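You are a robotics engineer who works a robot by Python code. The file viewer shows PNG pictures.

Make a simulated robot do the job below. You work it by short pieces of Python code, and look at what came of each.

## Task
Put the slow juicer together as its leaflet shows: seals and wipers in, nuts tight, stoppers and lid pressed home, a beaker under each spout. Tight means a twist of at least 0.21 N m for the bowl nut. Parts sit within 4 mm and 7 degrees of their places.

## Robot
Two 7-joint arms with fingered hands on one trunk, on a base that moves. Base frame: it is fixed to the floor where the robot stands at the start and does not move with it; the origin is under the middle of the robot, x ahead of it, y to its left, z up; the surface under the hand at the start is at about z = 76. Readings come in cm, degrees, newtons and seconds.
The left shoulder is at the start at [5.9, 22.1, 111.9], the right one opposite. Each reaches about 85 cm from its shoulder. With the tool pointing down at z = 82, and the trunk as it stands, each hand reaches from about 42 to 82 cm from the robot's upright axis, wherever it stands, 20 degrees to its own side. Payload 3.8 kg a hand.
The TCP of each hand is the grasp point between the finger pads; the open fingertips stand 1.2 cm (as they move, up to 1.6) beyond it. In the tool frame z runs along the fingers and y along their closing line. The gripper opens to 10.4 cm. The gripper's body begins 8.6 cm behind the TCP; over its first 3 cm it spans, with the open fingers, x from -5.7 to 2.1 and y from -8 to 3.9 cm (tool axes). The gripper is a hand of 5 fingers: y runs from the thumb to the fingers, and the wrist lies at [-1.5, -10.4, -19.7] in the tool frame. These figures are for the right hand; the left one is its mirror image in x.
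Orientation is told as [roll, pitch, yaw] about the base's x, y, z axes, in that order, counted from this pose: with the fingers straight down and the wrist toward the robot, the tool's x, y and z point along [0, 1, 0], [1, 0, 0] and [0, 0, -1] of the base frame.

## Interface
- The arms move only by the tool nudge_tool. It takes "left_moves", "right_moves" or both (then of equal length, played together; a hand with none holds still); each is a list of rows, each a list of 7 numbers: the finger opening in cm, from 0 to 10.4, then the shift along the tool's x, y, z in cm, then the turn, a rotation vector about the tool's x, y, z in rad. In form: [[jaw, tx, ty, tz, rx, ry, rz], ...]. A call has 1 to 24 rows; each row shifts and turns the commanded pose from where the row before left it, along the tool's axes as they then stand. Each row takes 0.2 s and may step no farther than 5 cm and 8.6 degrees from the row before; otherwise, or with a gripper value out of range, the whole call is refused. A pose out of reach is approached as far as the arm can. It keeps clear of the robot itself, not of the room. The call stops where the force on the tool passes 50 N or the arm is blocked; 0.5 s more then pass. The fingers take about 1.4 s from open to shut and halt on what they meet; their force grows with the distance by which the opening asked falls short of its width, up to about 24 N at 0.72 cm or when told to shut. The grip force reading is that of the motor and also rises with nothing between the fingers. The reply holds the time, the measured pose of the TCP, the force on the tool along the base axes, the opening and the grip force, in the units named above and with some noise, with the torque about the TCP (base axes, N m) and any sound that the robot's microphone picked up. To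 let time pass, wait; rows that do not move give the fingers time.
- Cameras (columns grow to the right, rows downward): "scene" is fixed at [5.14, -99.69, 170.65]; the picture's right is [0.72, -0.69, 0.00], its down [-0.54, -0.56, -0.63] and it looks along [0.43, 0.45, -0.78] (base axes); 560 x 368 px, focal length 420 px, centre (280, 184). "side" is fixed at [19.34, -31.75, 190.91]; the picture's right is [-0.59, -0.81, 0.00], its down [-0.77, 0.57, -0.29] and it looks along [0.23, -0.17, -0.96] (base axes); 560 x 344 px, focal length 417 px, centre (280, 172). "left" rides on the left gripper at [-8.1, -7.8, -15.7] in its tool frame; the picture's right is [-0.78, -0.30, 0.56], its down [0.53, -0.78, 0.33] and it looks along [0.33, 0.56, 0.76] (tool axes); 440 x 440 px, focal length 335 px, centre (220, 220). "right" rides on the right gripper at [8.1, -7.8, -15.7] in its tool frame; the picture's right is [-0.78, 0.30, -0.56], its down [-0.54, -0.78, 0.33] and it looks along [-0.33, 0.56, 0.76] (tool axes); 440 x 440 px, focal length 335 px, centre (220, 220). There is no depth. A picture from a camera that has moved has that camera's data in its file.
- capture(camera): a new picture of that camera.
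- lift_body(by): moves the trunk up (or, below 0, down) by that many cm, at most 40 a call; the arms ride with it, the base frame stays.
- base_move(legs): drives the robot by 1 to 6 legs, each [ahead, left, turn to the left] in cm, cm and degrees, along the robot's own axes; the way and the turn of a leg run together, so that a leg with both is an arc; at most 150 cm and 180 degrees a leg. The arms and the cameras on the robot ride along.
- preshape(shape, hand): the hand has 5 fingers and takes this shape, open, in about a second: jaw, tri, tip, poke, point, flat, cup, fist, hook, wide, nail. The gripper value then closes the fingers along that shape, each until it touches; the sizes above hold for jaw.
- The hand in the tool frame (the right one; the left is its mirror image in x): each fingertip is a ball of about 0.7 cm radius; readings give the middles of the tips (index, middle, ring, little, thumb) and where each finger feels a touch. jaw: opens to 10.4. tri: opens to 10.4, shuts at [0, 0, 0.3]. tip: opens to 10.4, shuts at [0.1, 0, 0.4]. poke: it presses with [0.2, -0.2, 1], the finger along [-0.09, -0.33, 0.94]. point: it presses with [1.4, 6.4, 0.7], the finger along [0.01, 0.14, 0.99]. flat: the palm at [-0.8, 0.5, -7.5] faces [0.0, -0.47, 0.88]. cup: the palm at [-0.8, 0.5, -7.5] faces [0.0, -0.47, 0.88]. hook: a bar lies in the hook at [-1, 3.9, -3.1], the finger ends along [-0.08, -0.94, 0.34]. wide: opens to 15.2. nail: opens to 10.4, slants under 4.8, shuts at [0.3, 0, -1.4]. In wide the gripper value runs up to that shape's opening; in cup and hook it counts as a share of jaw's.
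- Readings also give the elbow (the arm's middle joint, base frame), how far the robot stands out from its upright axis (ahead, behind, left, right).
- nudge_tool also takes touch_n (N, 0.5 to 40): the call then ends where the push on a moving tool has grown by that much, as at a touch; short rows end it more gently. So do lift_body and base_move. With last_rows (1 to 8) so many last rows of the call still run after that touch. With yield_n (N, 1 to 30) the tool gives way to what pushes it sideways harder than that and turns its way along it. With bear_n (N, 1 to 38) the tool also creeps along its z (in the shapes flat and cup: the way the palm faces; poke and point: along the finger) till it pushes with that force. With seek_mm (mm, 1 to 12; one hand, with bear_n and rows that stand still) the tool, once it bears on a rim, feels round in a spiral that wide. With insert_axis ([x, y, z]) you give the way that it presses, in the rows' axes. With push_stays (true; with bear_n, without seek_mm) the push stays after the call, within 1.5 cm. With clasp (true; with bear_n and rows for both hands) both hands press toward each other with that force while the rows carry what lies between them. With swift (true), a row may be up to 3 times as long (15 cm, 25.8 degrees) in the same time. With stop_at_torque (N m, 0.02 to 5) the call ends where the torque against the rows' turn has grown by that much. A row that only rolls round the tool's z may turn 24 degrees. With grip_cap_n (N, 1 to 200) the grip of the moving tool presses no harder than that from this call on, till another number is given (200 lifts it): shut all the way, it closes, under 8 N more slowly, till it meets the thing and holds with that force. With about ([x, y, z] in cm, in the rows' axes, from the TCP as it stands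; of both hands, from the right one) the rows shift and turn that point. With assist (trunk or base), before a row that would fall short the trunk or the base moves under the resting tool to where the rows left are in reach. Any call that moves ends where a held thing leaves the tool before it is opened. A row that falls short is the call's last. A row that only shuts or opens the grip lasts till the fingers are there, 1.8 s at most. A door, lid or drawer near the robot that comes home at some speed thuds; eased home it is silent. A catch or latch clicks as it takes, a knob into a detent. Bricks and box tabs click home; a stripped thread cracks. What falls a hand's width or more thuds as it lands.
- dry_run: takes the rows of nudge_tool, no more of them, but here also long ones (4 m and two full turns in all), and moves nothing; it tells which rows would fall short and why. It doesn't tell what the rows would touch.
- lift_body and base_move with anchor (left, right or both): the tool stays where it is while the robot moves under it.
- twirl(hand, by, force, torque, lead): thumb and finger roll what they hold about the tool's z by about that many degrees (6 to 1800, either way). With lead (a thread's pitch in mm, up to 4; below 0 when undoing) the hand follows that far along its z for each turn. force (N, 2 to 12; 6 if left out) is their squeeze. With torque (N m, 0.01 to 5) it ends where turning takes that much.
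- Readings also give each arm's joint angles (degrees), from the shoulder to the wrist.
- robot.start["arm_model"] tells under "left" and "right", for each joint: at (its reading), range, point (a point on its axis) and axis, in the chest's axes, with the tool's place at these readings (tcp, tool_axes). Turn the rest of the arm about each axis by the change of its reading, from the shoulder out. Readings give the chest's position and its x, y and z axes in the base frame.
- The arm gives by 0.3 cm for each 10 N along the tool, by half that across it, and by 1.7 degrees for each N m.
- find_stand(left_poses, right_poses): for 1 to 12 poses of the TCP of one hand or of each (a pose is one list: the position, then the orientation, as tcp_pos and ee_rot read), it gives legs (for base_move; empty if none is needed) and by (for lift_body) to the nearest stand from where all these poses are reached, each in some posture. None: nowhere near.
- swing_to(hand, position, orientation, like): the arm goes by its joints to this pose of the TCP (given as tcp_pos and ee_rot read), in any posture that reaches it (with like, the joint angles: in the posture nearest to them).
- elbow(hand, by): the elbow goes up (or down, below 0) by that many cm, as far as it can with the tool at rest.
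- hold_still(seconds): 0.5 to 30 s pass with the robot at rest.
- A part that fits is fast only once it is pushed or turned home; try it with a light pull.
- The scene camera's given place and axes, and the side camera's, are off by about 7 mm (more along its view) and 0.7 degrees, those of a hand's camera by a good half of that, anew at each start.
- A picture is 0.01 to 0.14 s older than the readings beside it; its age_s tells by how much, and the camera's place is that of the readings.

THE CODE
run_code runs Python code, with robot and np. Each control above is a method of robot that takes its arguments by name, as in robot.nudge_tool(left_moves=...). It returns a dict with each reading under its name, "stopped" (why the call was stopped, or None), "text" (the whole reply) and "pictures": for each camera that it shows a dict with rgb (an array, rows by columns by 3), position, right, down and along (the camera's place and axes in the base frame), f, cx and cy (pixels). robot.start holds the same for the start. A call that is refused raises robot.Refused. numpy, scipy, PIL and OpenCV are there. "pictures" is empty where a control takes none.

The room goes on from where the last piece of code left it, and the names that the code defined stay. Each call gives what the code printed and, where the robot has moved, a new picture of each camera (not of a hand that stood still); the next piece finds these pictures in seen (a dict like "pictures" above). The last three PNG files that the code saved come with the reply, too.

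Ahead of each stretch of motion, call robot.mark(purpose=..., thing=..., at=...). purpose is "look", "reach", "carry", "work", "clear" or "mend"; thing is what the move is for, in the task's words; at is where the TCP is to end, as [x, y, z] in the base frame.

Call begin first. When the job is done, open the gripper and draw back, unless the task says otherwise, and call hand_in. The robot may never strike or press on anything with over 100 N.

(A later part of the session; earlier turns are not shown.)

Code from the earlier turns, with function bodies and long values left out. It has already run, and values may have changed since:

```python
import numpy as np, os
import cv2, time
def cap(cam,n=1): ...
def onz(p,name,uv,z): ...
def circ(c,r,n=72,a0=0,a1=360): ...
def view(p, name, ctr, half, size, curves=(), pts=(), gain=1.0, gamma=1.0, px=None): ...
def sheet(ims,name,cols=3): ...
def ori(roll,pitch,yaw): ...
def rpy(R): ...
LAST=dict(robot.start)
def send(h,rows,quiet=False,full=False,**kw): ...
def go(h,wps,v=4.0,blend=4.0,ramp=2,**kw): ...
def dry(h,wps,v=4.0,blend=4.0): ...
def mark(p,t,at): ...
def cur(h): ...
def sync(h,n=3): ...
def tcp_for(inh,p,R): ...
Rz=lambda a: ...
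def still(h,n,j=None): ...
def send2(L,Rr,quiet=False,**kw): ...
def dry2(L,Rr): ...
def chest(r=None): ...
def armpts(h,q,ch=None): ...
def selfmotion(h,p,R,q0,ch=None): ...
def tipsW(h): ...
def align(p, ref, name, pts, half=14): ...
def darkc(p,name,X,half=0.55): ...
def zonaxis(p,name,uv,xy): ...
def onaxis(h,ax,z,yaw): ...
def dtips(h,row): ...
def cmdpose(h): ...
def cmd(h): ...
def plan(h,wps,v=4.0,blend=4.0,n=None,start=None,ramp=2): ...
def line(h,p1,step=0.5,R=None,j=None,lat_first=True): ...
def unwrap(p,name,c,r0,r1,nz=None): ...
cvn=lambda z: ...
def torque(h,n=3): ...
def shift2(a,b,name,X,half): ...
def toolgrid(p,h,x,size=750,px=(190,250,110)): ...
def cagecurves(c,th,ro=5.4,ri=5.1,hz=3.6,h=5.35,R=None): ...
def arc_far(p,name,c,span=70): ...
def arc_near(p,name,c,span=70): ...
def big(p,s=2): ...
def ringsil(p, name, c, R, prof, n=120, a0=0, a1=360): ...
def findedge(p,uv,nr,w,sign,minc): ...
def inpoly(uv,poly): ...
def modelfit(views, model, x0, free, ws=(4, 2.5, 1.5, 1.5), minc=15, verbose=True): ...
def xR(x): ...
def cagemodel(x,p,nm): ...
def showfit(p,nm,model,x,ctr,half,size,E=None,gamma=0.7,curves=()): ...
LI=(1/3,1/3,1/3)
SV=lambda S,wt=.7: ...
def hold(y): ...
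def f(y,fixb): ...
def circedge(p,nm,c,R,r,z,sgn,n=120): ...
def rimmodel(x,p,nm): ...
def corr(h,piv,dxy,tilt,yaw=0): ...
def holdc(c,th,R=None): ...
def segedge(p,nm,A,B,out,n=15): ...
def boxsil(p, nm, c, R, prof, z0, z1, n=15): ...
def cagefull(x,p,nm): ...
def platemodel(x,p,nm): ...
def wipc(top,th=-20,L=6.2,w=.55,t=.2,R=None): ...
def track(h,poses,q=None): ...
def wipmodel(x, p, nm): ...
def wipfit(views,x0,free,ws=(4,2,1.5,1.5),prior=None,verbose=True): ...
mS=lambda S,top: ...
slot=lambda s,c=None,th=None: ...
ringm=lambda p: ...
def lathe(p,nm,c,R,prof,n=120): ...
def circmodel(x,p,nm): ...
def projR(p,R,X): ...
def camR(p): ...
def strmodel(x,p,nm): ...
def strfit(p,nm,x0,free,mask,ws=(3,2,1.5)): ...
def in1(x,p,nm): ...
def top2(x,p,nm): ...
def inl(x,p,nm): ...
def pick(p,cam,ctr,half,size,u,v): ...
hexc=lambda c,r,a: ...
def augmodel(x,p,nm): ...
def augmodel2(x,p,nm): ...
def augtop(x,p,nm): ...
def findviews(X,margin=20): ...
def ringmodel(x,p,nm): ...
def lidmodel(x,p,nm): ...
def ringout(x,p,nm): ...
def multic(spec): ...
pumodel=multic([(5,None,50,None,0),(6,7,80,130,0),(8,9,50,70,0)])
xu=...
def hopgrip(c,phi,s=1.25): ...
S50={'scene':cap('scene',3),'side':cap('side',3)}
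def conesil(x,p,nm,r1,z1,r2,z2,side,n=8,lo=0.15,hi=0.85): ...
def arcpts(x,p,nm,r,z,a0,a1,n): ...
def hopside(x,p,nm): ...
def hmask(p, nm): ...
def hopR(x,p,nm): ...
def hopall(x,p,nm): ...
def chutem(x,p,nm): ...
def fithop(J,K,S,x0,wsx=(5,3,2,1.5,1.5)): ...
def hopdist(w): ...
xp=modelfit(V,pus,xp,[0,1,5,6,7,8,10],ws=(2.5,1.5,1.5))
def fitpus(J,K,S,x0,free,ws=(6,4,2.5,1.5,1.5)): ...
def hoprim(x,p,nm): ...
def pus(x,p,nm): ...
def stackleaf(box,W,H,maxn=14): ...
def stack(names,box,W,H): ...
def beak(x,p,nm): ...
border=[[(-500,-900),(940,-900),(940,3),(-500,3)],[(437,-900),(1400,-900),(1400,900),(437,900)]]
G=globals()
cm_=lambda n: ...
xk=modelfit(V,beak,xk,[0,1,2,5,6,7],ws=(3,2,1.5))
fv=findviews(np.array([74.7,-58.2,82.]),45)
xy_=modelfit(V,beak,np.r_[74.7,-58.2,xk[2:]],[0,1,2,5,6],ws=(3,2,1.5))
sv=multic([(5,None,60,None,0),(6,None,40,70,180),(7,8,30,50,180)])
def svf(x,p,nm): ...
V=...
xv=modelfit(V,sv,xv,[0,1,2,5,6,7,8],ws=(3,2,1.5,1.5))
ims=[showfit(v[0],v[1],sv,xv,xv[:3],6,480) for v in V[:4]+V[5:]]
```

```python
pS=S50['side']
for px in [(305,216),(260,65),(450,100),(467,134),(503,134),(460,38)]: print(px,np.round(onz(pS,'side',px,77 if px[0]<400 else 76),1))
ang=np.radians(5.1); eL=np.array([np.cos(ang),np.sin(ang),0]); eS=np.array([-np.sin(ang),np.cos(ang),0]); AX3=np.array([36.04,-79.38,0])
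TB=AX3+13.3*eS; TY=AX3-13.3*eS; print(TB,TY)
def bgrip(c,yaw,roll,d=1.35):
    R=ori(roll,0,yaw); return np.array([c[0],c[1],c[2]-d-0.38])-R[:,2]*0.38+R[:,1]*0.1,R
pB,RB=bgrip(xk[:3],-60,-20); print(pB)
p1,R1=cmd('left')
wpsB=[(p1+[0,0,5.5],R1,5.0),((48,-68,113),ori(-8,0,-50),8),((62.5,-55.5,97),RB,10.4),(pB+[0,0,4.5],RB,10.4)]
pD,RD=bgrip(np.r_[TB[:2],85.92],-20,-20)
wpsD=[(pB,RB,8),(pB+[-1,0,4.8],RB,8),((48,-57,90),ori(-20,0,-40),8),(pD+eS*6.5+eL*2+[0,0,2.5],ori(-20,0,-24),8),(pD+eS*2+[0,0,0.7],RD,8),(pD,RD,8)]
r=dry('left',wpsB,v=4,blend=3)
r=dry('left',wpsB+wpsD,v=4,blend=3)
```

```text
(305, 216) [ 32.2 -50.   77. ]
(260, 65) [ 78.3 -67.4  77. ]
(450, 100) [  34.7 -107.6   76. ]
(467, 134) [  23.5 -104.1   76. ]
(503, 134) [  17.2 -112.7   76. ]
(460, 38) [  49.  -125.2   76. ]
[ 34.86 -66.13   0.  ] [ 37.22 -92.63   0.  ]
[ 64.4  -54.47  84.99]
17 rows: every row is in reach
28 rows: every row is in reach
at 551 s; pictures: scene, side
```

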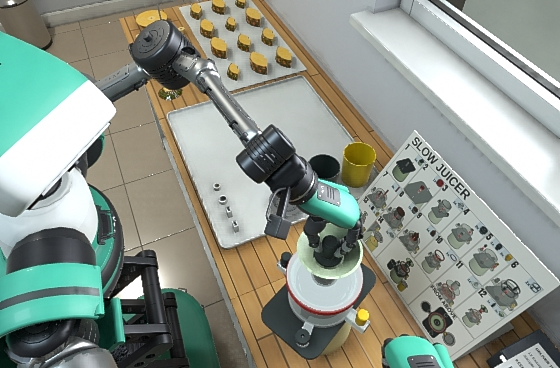

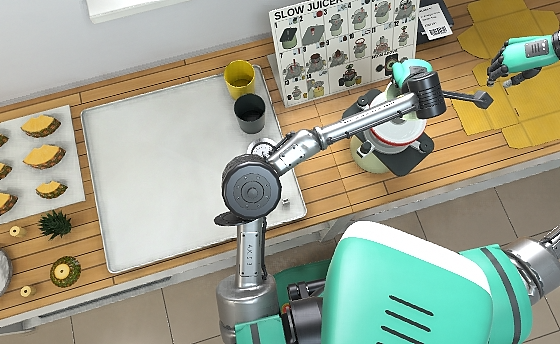

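```python
p1,R1=cmd('left')
r=send('left',line('left',p1+[0,0,-0.15],step=0.2),quiet=True)
mark('clear','pusher',p1+[0,0,5.5])
r=send('left',[[4.3,0,0,0,0,0,0]])
p1,R1=cmd('left')
wpsB=[(p1+[0,0,6],R1,4.6),((48,-68,113.5),ori(-8,0,-50),7.5),((62.5,-55.5,97),RB,10.4),(pB+[0,0,4.5],RB,10.4)]
rows=plan('left',wpsB,4,3); print(len(rows))
for p,R in plan.poses[:5]: print(np.round(p,1))
mark('reach','black beaker',pB)
r=send('left',rows,full=True)
J75=sync('left',3); K61=cap('right',3); S61={'scene':cap('scene',3),'side':cap('side',3)}
xw=np.r_[36.04,-79.41,110.68,0,0,xp[5:]]
sheet([showfit(J75,'left',beak,xk,xk[:3]-[0,0,3],9,640),showfit(S61['scene'],'scene',pumodel,np.r_[xw[:5],xu[5:]],xw[:3]-[0,0,5],8,640),showfit(K61,'right',pumodel,np.r_[xw[:5],xu[5:]],xw[:3]-[0,0,5],7,640)],'a.png',3)
```

```text
t 553.8 stopped: None
  left pos [36.06, -79.32, 109.07] rot [-2.8, 0.2, -45.1] F [0.7, 0.1, -0.7] T [0.0, 0.02, -0.01] open 4.08 grip 0.0
   q [128.6, -4.1, -92.1, 75.5, 87.5, -72.9, 64.0] elbow [35.93, -38.02, 125.79]
   | left_mean force: [-0.04, 0.09, 0.08]
   | right_mean force: [0.08, 0.09, 0.12]
   | left joints allow a turn about the tool's z of: [100.0, -40.0]
17
[ 36.2 -79.4 110. ]
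[ 36.2 -79.4 112.3]
[ 37.1 -78.5 114.6]
[ 39.6 -76.1 114.6]
[ 42.3 -73.5 114.3]
t 557.6 stopped: None
  left pos [64.22, -54.43, 89.44] rot [-20.1, -0.1, -60.2] F [0.2, 0.3, -0.1] T [-0.01, -0.02, -0.05] open 9.74 grip 0.2
   q [92.3, 40.9, -84.7, 68.6, 110.6, -54.5, -10.4] elbow [43.53, -17.15, 108.9]
   tips [[-0.92, 5.4, 0.39], [0.85, 5.92, 0.44], [2.46, -0.75, -5.42], [3.6, -0.9, -6.09], [0.02, -6.0, 0.07]]
   | left joints allow a turn about the tool's z of: [40.0, -120.0]
at 565 s; pictures: scene, left, side, a.png
```

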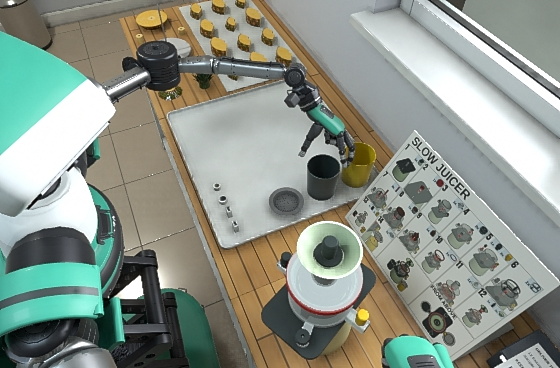

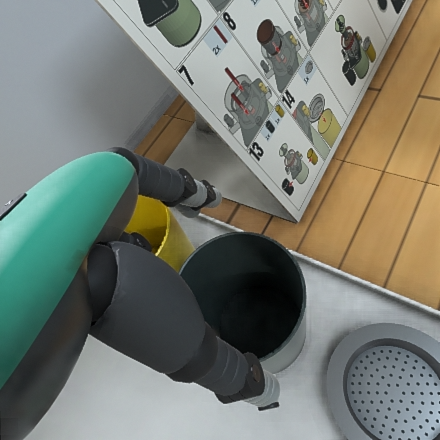

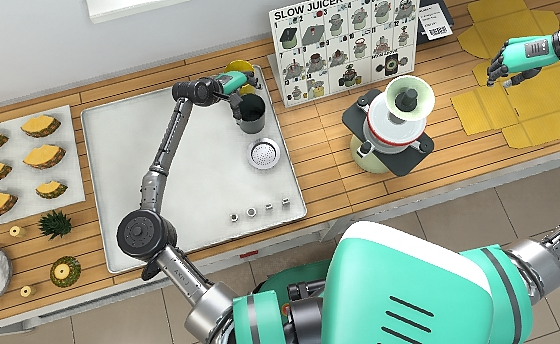

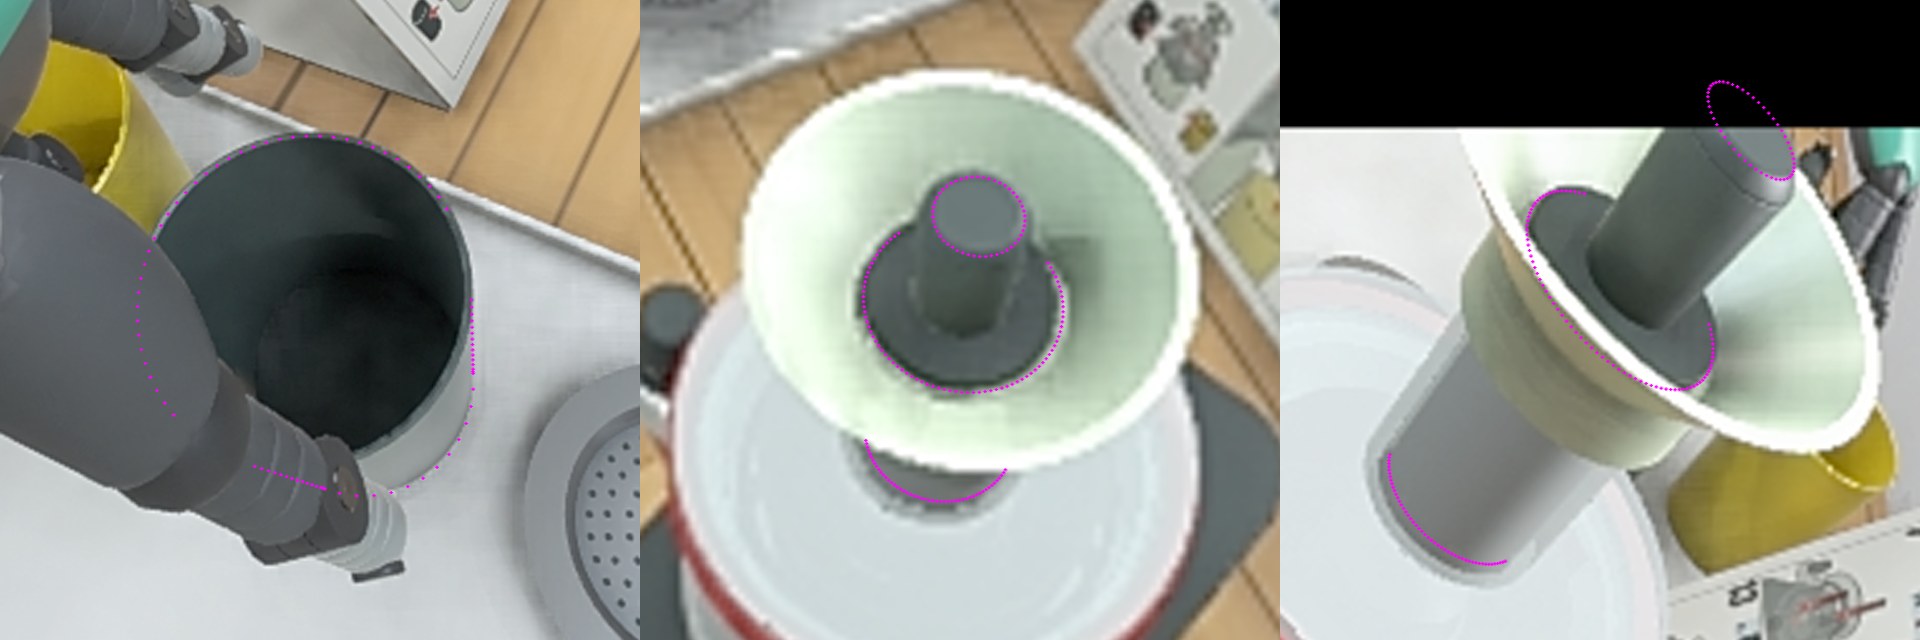

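```python
m75=[(0,150),(140,145),(225,180),(225,215),(185,225),(180,270),(215,325),(265,355),(285,385),(280,412),(225,405),(0,440)]
xk2=modelfit([(J75,'left',dict(minc=12,sign=LI,mask=[m75]))]+[(S61[k],k,dict(minc=12,sign=LI,ws=.5,wt=.6,mask=hmask(S61[k],k))) for k in('scene',)],beak,xk,[0,1,5],ws=(3,2,1.5))
pt,Rt=cur('left'); pc,Rc_=cmd('left'); print(pt,pc)
pB,RB=bgrip(xk2[:3],-60,-20); pB=pB+RB[:,1]*0.1
cl=[np.hypot(*((pB+RB@np.array(t))[:2]-xk2[:2]))-0.7-4.3 for t in LAST['left_fingertips']]; print(pB,np.round(cl,2))
if min(cl[0],cl[1],cl[4])>0.4:
    tg=pB+np.r_[(pc-pt)[:2]*0.5,0]
    r=go('left',[(tg+[0,0,2.8],RB,10.4),(tg,RB,10.4)],v=1.3,blend=1,full=True)
    r=send('left',[[0,0,0,0,0,0,0]],grip_cap_n=12,full=True)
    J76=sync('left',3); S62={'scene':cap('scene',3),'side':cap('side',3)}
    sheet([showfit(J76,'left',beak,xk2,xk[:3]-[0,0,3],9,640),showfit(S62['scene'],'scene',beak,xk2,xk[:3]-[0,0,1],10,640),showfit(S62['side'],'side',beak,xk2,xk[:3]-[0,0,1],10,640)],'a.png',3)
```

```text
[ 64.29 -54.5   86.37   0.     0.     4.35   3.86  -9.91] n 108 med 0.08
[ 64.32 -54.44  89.47] [ 64.37 -54.48  89.48]
[ 64.5  -54.6   84.99] [ 0.67  1.17 -0.67  0.64  0.8 ]
t 570.7 stopped: None
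  left pos [64.64, -54.62, 85.04] rot [-20.1, 0.1, -60.1] F [-0.2, 0.0, -0.2] T [0.01, -0.01, 0.03] open 9.74 grip 0.1
   q [87.3, 38.9, -84.0, 65.2, 110.1, -51.5, -14.1] elbow [43.23, -18.14, 106.79]
   tips [[-0.93, 5.71, 0.36], [0.85, 5.92, 0.44], [2.46, -0.75, -5.42], [3.6, -0.9, -6.09], [0.02, -6.0, 0.07]]
   | left joints allow a turn about the tool's z of: [40.0, -120.0]
t 572.0 stopped: None
  left pos [64.64, -54.6, 85.09] rot [-20.1, 0.1, -60.1] F [-0.2, -0.6, 0.1] T [-0.05, 0.0, 0.0] open 8.98 grip 0.0
   q [87.3, 39.0, -84.0, 65.3, 110.1, -51.5, -14.1] elbow [43.23, -18.14, 106.79]
   tips [[-0.91, 5.34, 0.5], [0.9, 4.88, 0.31], [2.46, -0.75, -5.42], [3.6, -0.9, -6.09], [-0.02, -5.48, 0.24]]
   | left_mean force: [0.28, -0.42, 0.13]
   | left_touch: [[-0.77, 4.02, -1.33], -, -, -, [-0.09, -4.61, -1.44]]
   | right_mean force: [-0.15, 0.28, -0.21]
   | left joints allow a turn about the tool's z of: [40.0, -120.0]
at 572 s; pictures: scene, left, side, a.png
```

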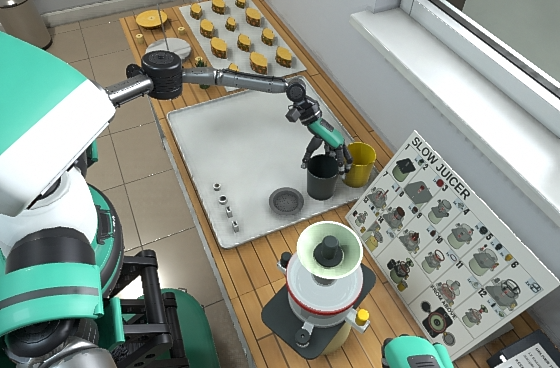

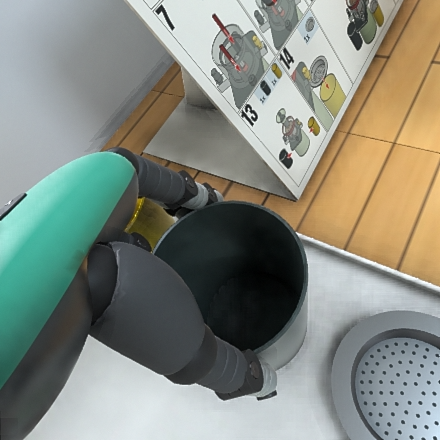

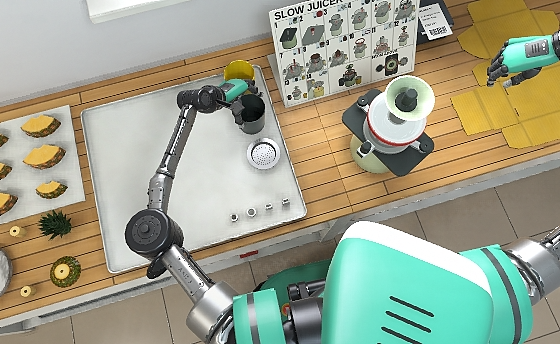

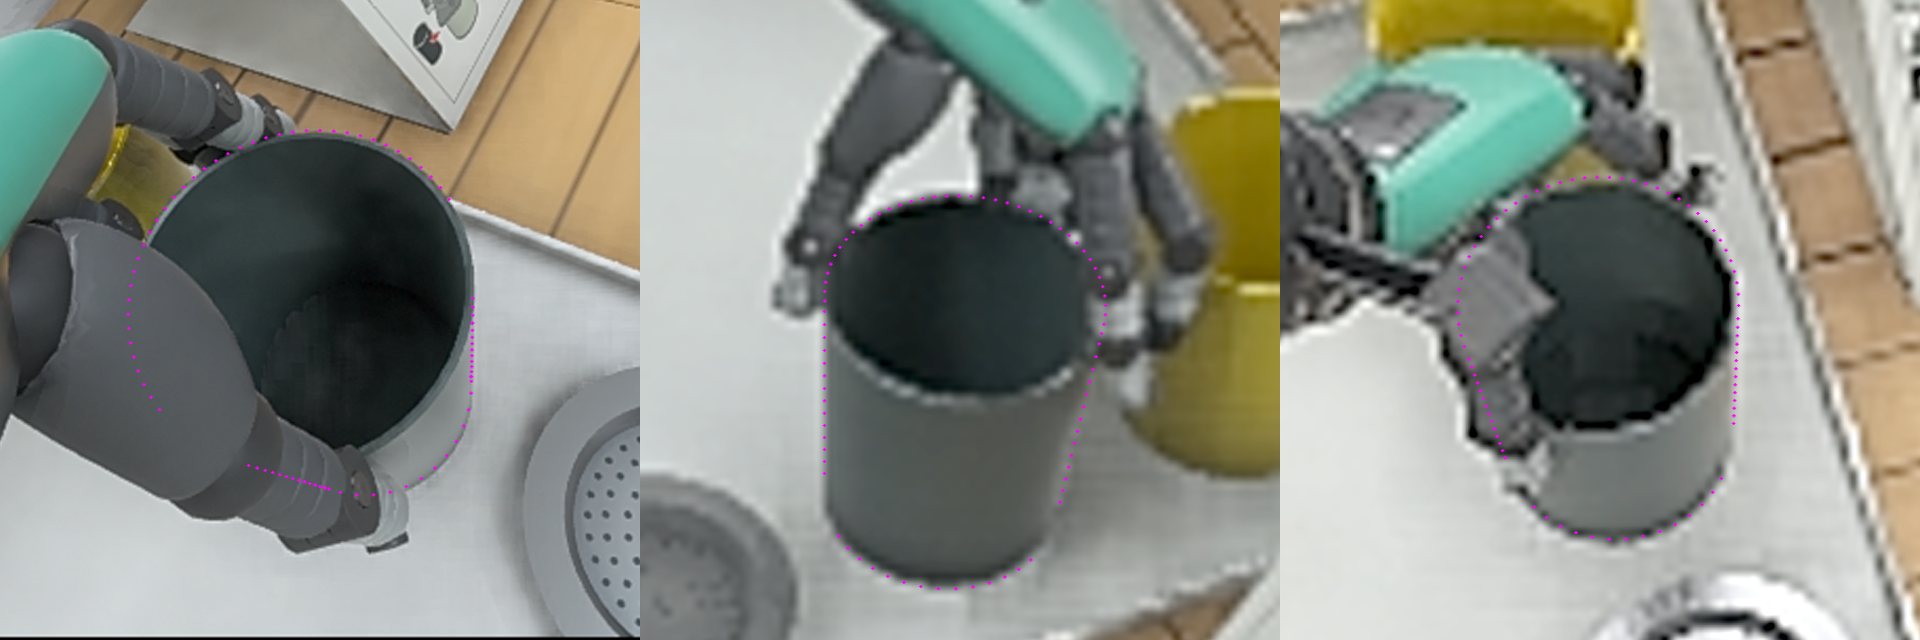

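```python
r=send('left',still('left',3,0),full=True)
J76=sync('left',3); S62={'scene':cap('scene',3),'side':cap('side',3)}
sheet([showfit(J76,'left',beak,xk2,xk[:3]-[0,0,3],9,640),showfit(S62['scene'],'scene',beak,xk2,xk[:3]-[0,0,1],10,640),showfit(S62['side'],'side',beak,xk2,xk[:3]-[0,0,1],10,640)],'a.png',3)
```

```text
t 573.1 stopped: None
  left pos [64.58, -54.62, 84.98] rot [-20.1, 0.2, -60.1] F [0.4, 0.0, 1.1] T [0.07, -0.01, 0.01] open 8.71 grip 11.9
   q [87.4, 39.0, -84.1, 65.3, 110.0, -51.6, -13.9] elbow [43.41, -18.14, 106.96]
   tips [[-0.91, 4.99, 0.5], [0.89, 4.48, 0.44], [2.56, -0.69, -5.97], [3.51, -0.81, -6.73], [0.07, -5.01, 0.4]]
   | left_mean force: [0.23, -0.19, 1.15]
   | left_touch: [[-0.83, 4.27, -1.23], [0.82, 4.0, 0.4], -, -, [-0.07, -4.33, -1.57]]
   | right_mean force: [0.08, 0.32, 0.14]
   | left joints allow a turn about the tool's z of: [40.0, -120.0]
at 573 s; pictures: scene, side, a.png
```

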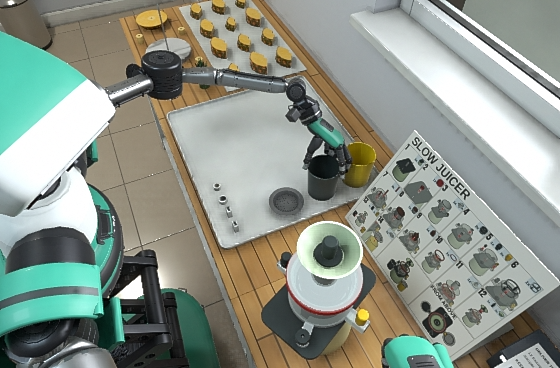

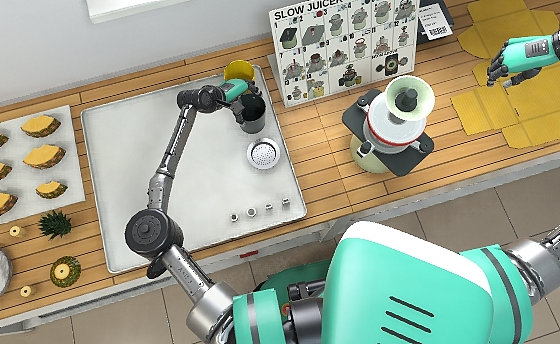

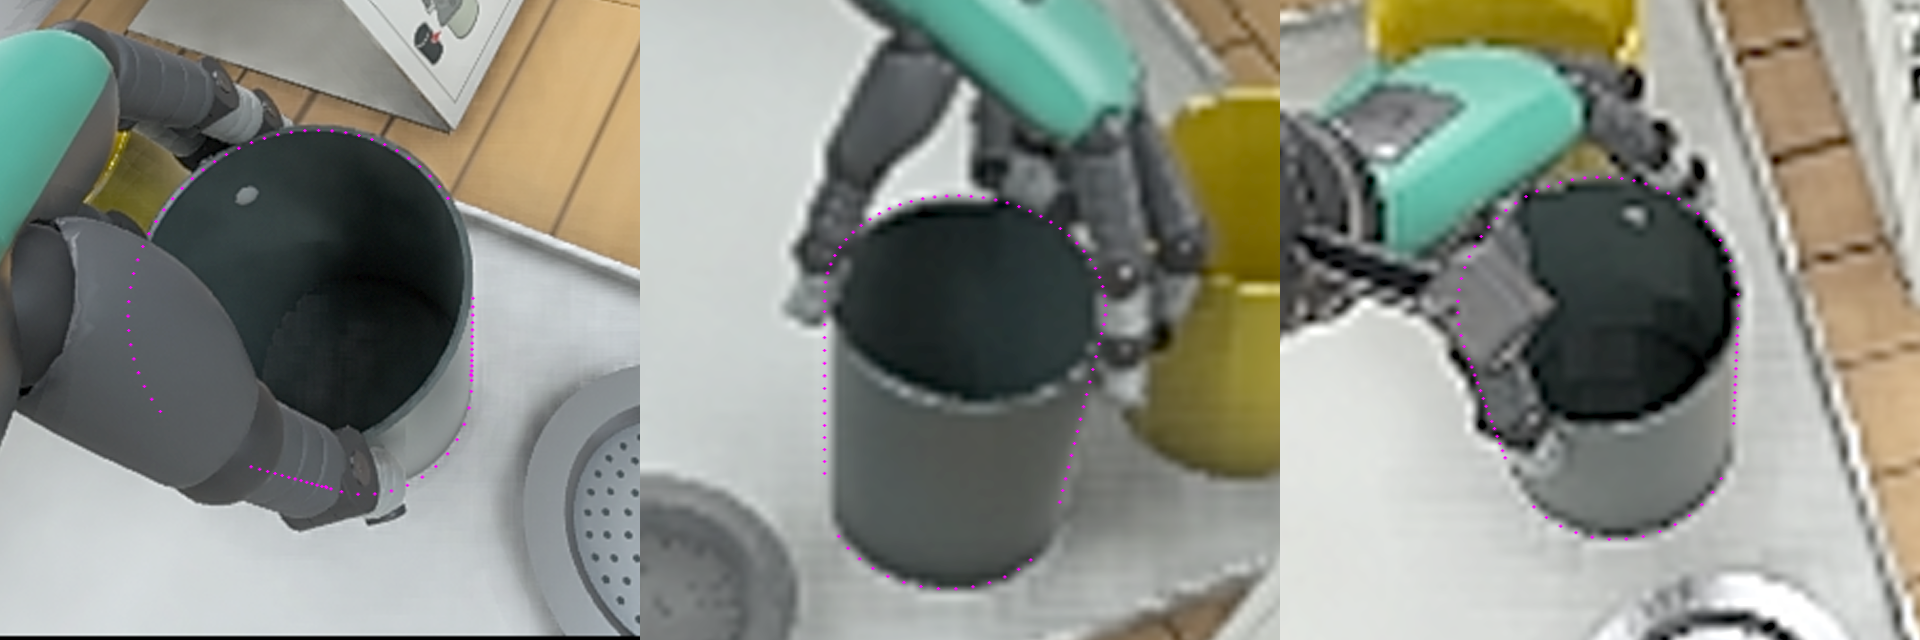

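```python
m76=[(0,150),(140,145),(225,180),(225,203),(185,215),(160,240),(215,325),(265,355),(285,385),(280,412),(225,405),(0,440)]
xk3=modelfit([(J76,'left',dict(minc=12,sign=LI,mask=[m76]))]+[(S62[k],k,dict(minc=12,sign=LI,ws=.5,wt=.6,mask=hmask(S62[k],k))) for k in('scene','side')],beak,xk2,[0,1,3,4],ws=(3,2,1.5))
pt,Rt=cur('left'); inB=(Rt.T@(xk3[:3]-pt),Rt.T@xR(xk3)); print(inB[0])
pD,RD=tcp_for(inB,np.r_[TB[:2],85.92],Rz(40)); print(pD,rpy(RD))
p1,R1=cmd('left')
wpsD=[(p1+[-0.7,0,5],R1,0),((49,-56.8,91),ori(-20,0,-40),0),(pD+eS*6.5+eL*1.5+[0,0,2.6],RD,0)]
r=dry('left',wpsD,v=3,blend=4)
mark('carry','black beaker',pD)
r=go('left',wpsD,v=3,blend=4,full=True)
J77=sync('left',3); K62=cap('right',2); S63={'scene':cap('scene',3),'side':cap('side',3)}
pt,Rt=cur('left'); c1=pt+Rt@inB[0]; zz=(Rt@inB[1])[:,2]; xk4=np.r_[c1,-np.degrees(zz[1]),np.degrees(zz[0]),xk3[5:]]
sheet([showfit(J77,'left',beak,xk4,c1-[0,2,3],10,640),showfit(S63['scene'],'scene',beak,xk4,c1-[0,0,1],11,640),showfit(S63['side'],'side',beak,xk4,c1-[0,0,1],11,640)],'a.png',3)
```

```text
[ 64.3  -54.39  86.37  -1.85   0.28   4.35   3.86  -9.91] n 120 med 0.16
[-0.58 -0.39 -1.24]
[ 35.23 -66.11  84.55] [-18.8    1.68 -19.99]
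14 rows: every row is in reach
t 576.3 stopped: None
  left pos [36.26, -59.41, 87.1] rot [-19.2, 1.6, -20.2] F [0.2, -0.4, -0.3] T [0.04, -0.02, -0.01] open 8.55 grip 11.5
   q [93.7, 37.4, -97.1, 133.4, 39.6, -78.1, 113.5] elbow [43.99, -19.15, 108.91]
   tips [[-0.91, 4.99, 0.5], [0.89, 4.48, 0.44], [2.47, -0.5, -6.48], [3.68, -0.63, -7.07], [0.0, -4.94, 0.34]]
   | left_touch: [[-0.75, 4.18, -1.29], [0.78, 3.95, 0.41], -, -, [-0.08, -4.43, 0.02]]
   | left joints allow a turn about the tool's z of: [80.0, -80.0]
at 576 s; pictures: scene, left, side, a.png
```

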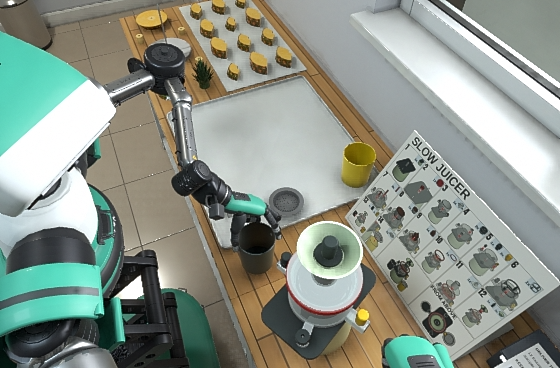

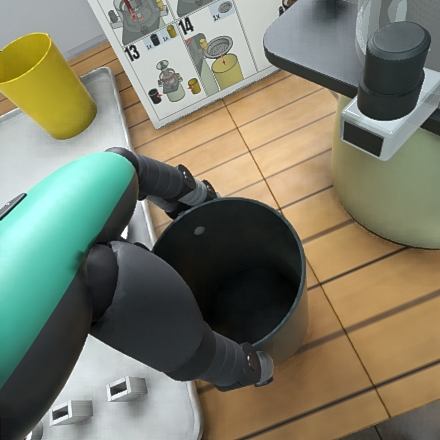

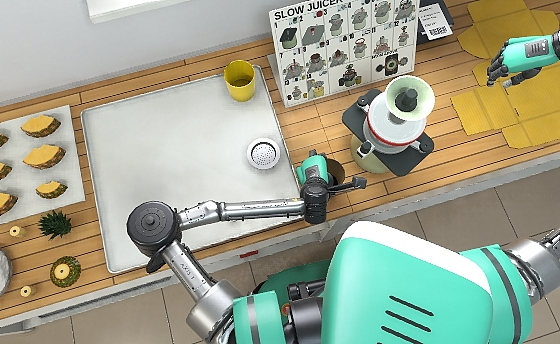

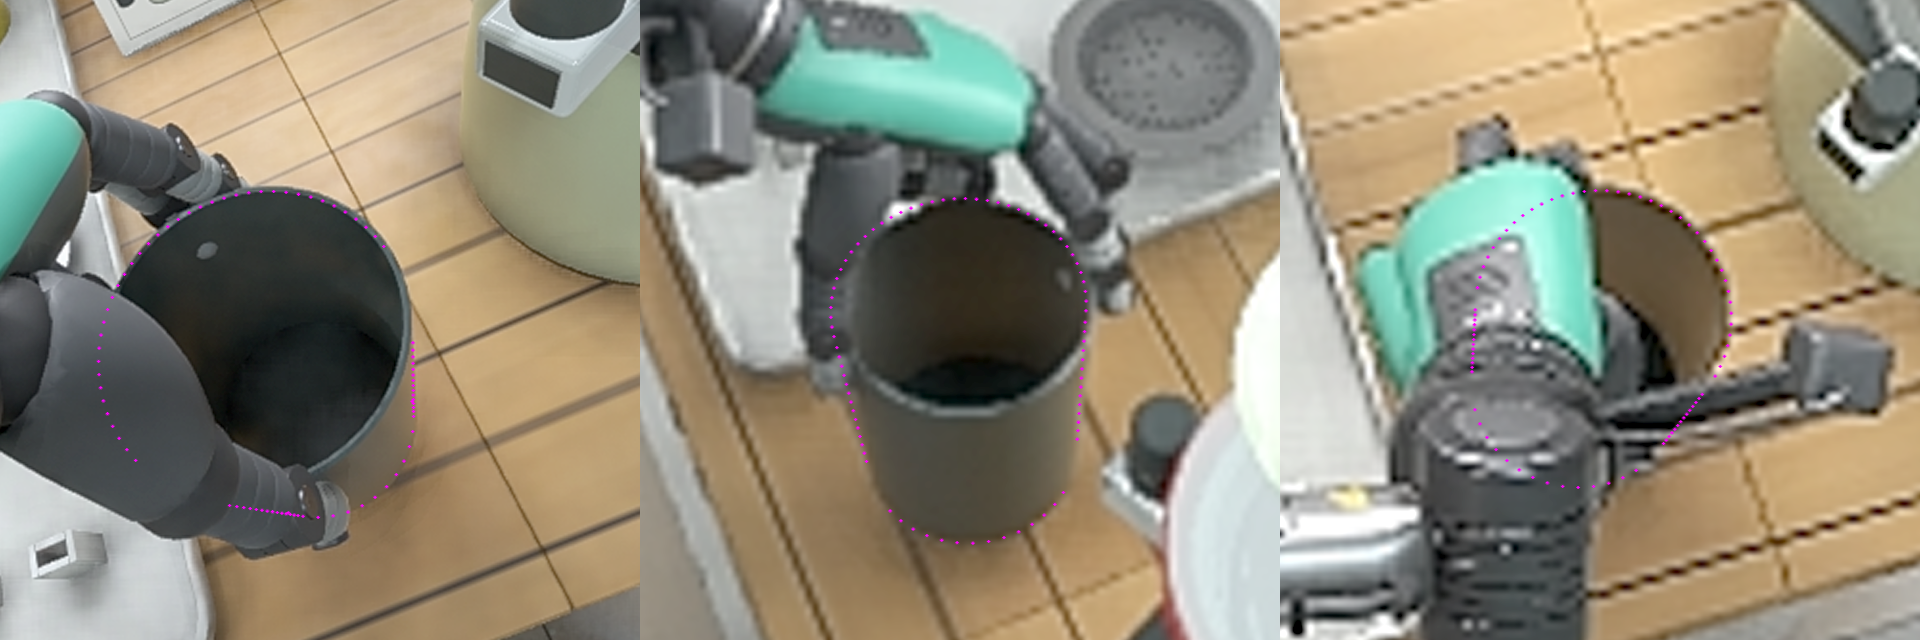

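```python
def fitbeak(J,S,x0,free=[0,1,2,3,4],h='left',m=None,ws=(3,2,1.5),cams=('scene','side'),sign=LI):
    pt,Rt=cur(h); sx=1 if h=='right' else -1
    P=np.array([pt+Rt@np.array([sx*a,b,c]) for a in (-6,2.4) for b in (-7,7.4) for c in (-1.5,-13)])
    V=[(J,h,dict(minc=10,sign=sign,mask=[m76 if m is None else m]))]
    for k in cams:
        V.append((S[k],k,dict(minc=10,sign=sign,ws=.5,wt=.6)))
    return modelfit(V,beak,x0,free,ws=ws)
xk5=fitbeak(J77,S63,xk4,cams=('scene',))
def footm(x,p,nm): return arcpts(x,p,nm,x[5],0,-5,60,30)
xft=modelfit([(J77,'left',dict(minc=15))],footm,np.r_[36.04,-79.38,76.0,0,0,7.8],[5],ws=(8,4,2))
ends=[AX3+eS*10.85+eL*a+[0,0,z] for a,z in ((-1.5,89.9),(1.5,89.9),(1.5,92),(-1.5,92),(-1.5,89.9))]
im=view(J77,'left',AX3+eS*10+[0,0,90],5,900,curves=[np.array(ends),circ(AX3+eS*9.2+[0,0,95.2],1.2)],gamma=.8)
sheet([im,showfit(J77,'left',footm,xft,AX3+eS*7+[0,0,77],9,900)],'a.png',2)
```

```text
[ 36.   -59.61  88.58   0.14   1.95   4.35   3.86  -9.91] n 81 med 0.16
code175:12: RuntimeWarning: invalid value encountered in divide
  uv=f(r,a); tg=f(r,a+.01)-uv; nr=np.stack([tg[:,1],-tg[:,0]],1); nr/=np.linalg.norm(nr,axis=1)[:,None]
[ 36.04 -79.38  76.     0.     0.     7.59] n 13 med 0.08
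at 576 s; pictures: a.png
```

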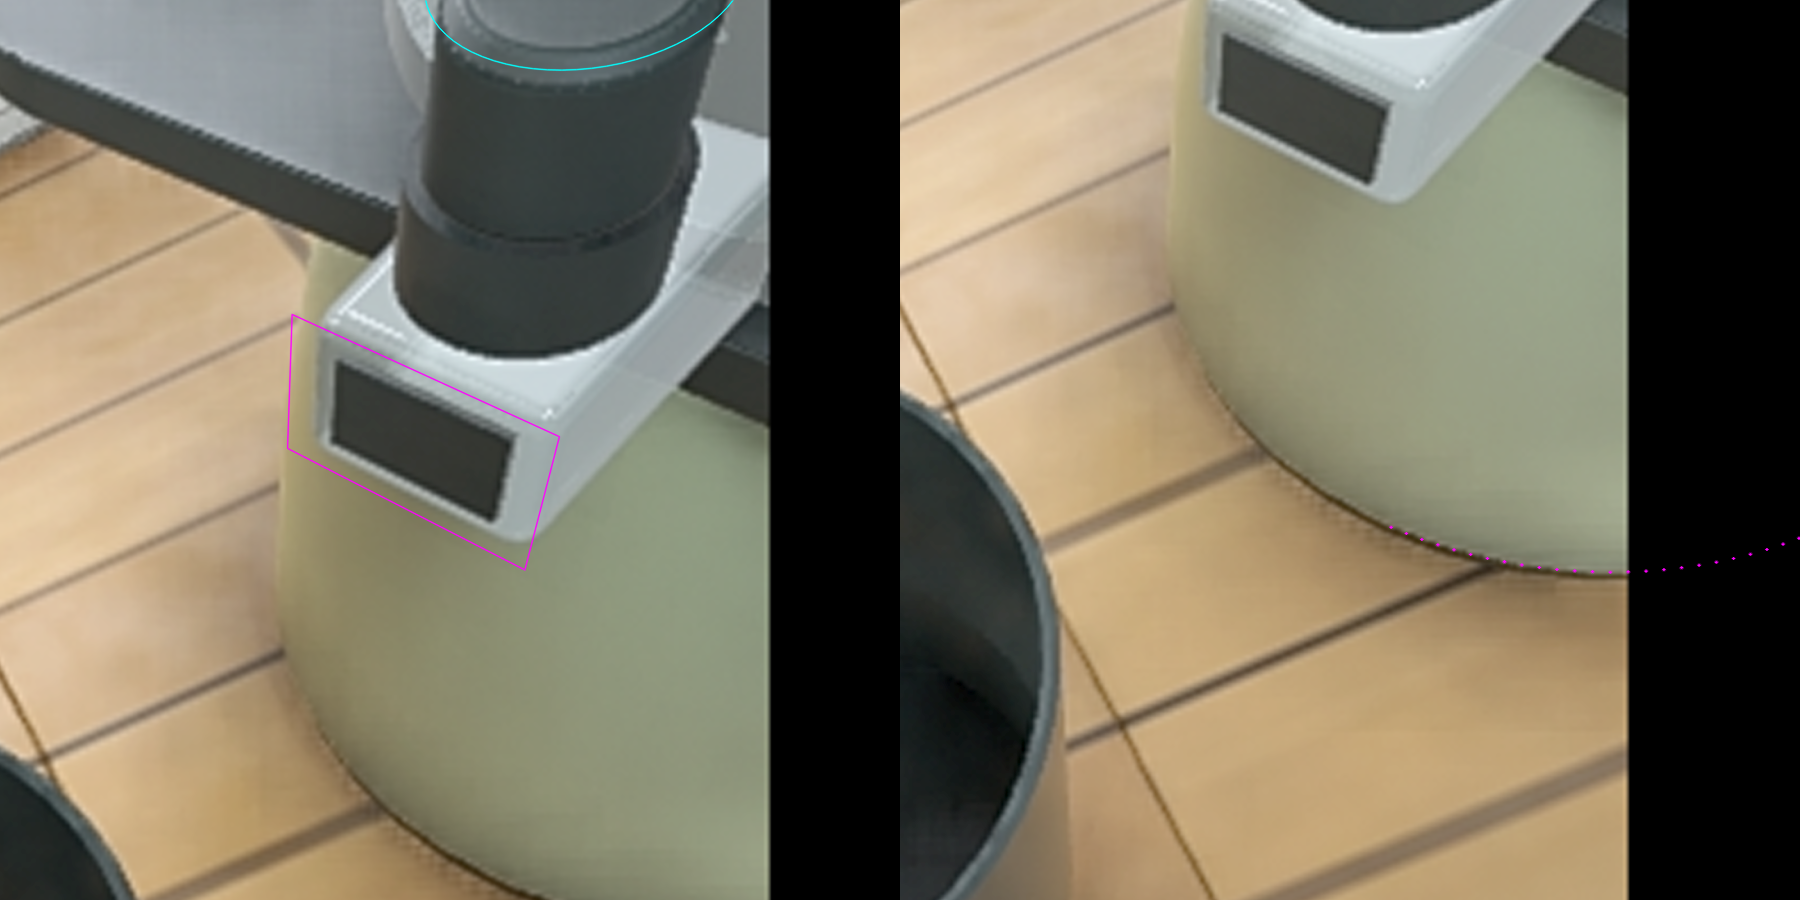

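```python
xm=xk5.copy(); xm[3:5]*=0.8
p1,R1=corr('left',xm[:3],TB[:2]-xm[:2],xm[3:5]); p1[2]+=85.92+0.45-xm[2]
r=go('left',[(p1+eS*2.5+eL*0.3+[0,0,0.4],R1,0),(p1,R1,0)],v=1.3,blend=2,full=True,touch_n=None) if False else go('left',[(p1+eS*2.5+eL*0.3+[0,0,0.4],R1,0),(p1,R1,0)],v=1.3,blend=2,full=True)
J78=sync('left',3); S64={'scene':cap('scene',3),'side':cap('side',3)}
xk6=fitbeak(J78,S64,np.r_[TB[:2],86.4,0,0,xk3[5:]],cams=('scene',)); c1=xk6[:3]
print('bottom',xk6[:3]+xR(xk6)[:,2]*-9.91,'target',TB)
sheet([showfit(J78,'left',beak,xk6,c1-[0,2,1],10,640),showfit(S64['scene'],'scene',beak,xk6,c1-[0,0,1],11,640),showfit(S64['side'],'side',beak,xk6,c1-[0,0,1],11,640)],'a.png',3)
```

```text
t 578.2 stopped: None
  left pos [35.16, -65.91, 84.82] rot [-18.5, 0.1, -20.2] F [0.6, 0.1, 0.1] T [-0.03, 0.0, 0.01] open 8.55 grip 12.2
   q [91.9, 22.5, -99.0, 121.0, 36.3, -79.4, 116.6] elbow [43.63, -26.69, 107.08]
   tips [[-0.91, 4.99, 0.5], [0.89, 4.48, 0.44], [2.47, -0.5, -6.48], [3.68, -0.63, -7.07], [0.0, -4.94, 0.34]]
   | left_touch: [[-0.84, 4.23, -1.22], [0.87, 4.01, 0.45], -, -, [-0.06, -4.44, -0.12]]
   | left joints allow a turn about the tool's z of: [310.0, -80.0]
[ 34.96 -66.23  86.09   0.25   0.48   4.35   3.86  -9.91] n 47 med 0.1
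bottom [ 34.88 -66.18  76.18] target [ 34.86 -66.13   0.  ]
at 578 s; pictures: scene, left, side, a.png
```

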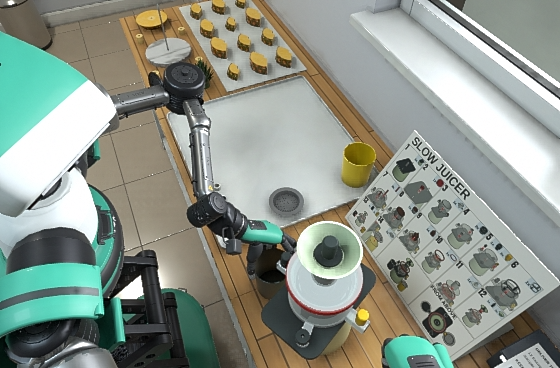

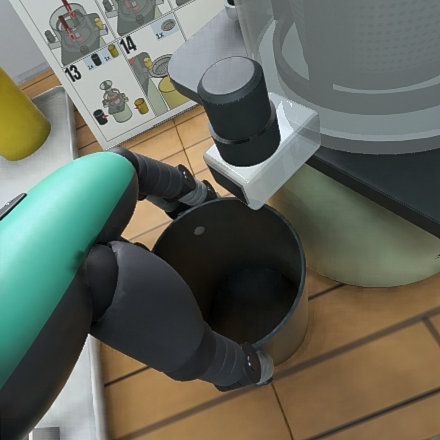

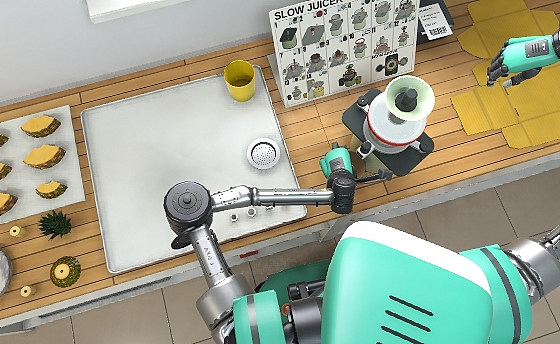

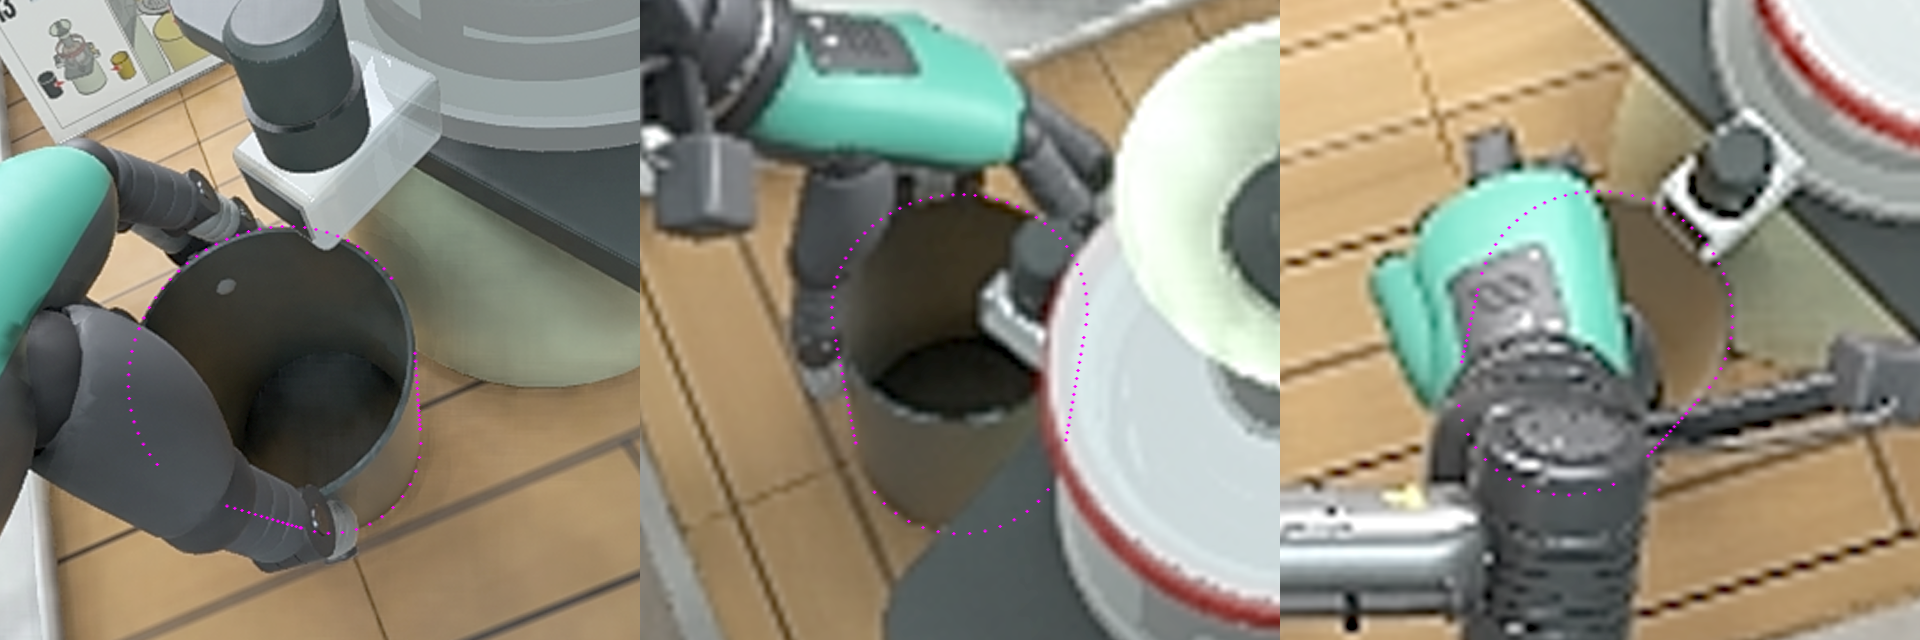

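```python
p1,R1=cmd('left')
r=send('left',line('left',p1+[0,0,-0.42],step=0.14)+still('left',2,0),full=True,touch_n=3)
mark('clear','black beaker',cur('left')[0]+[3,20,14])
r=send('left',[[10.4,0,0,0,0,0,0]],full=True)
J79=sync('left',3); S65={'scene':cap('scene',3),'side':cap('side',3)}
xk7=fitbeak(J79,S65,np.r_[TB[:2],85.92,0,0,xk3[5:]],free=[0,1],cams=('scene',),m=m75); c1=xk7[:3]
sheet([showfit(J79,'left',beak,xk7,c1-[0,2,1],10,640),showfit(S65['scene'],'scene',beak,xk7,c1-[0,0,1],11,640)],'a.png',3)
pY,RY=bgrip(xy_[:3],-70,20); pZ,RZ=bgrip(np.r_[TY[:2],85.92],-10,20)
def sgrip(c,yaw,dz=-0.1):
    R=ori(0,0,yaw); return np.array([c[0],c[1],c[2]+dz+0.35])-R[:,1]*4.2,R
pV,RV=sgrip(xv[:3],-15); pW,RW=sgrip(np.r_[TY[:2],86.1],15)
P=lambda p,R:[*map(float,p),*map(float,rpy(R))]
r=robot.find_stand(right_poses=[P(pY,RY),P(pZ,RZ),P(pV,RV),P(pW,RW)]); print(r['text'][:400])
```

```text
t 579.6 stopped: None
  left pos [35.01, -66.03, 84.59] rot [-18.5, 0.1, -20.1] F [0.9, 0.3, 0.9] T [-0.01, -0.05, -0.01] open 8.47 grip 12.2
   q [91.6, 22.5, -99.2, 121.0, 35.9, -79.3, 116.8] elbow [43.72, -26.56, 107.37]
   tips [[-0.78, 5.08, 0.54], [0.98, 4.41, 0.42], [2.48, -0.51, -6.59], [3.68, -0.63, -7.07], [0.04, -5.0, 0.33]]
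   | left_mean force: [-0.36, 0.11, 0.45]
   | left_touch: [[-0.67, 4.2, -1.34], [0.85, 4.04, 0.42], -, -, [-0.11, -4.34, 0.02]]
   | right_mean force: [-0.09, -0.34, 0.34]
   | left joints allow a turn about the tool's z of: [320.0, -80.0]
t 584.8 stopped: None
  left pos [35.02, -66.04, 84.57] rot [-18.5, 0.1, -20.1] F [0.4, 0.7, -0.3] T [-0.03, 0.0, 0.01] open 9.89 grip 0.0
   q [91.6, 22.5, -99.2, 120.9, 35.9, -79.3, 116.8] elbow [43.72, -26.56, 107.37]
   tips [[-0.93, 5.76, 0.24], [0.9, 5.84, 0.36], [2.42, -0.74, -5.66], [3.66, -0.96, -6.18], [-0.02, -6.08, 0.22]]
   | left_mean force: [0.01, 0.04, 0.17]
   | right_mean force: [0.08, 0.09, -0.01]
   | left joints allow a turn about the tool's z of: [320.0, -80.0]
[ 34.67 -66.21  85.92   0.     0.     4.35   3.86  -9.91] n 49 med 0.17
legs: [[0.0, 15.0, 0.0], [0.0, 0.0, 15.0]]
by: -10.0
at 585 s; pictures: scene, left, side, a.png
```

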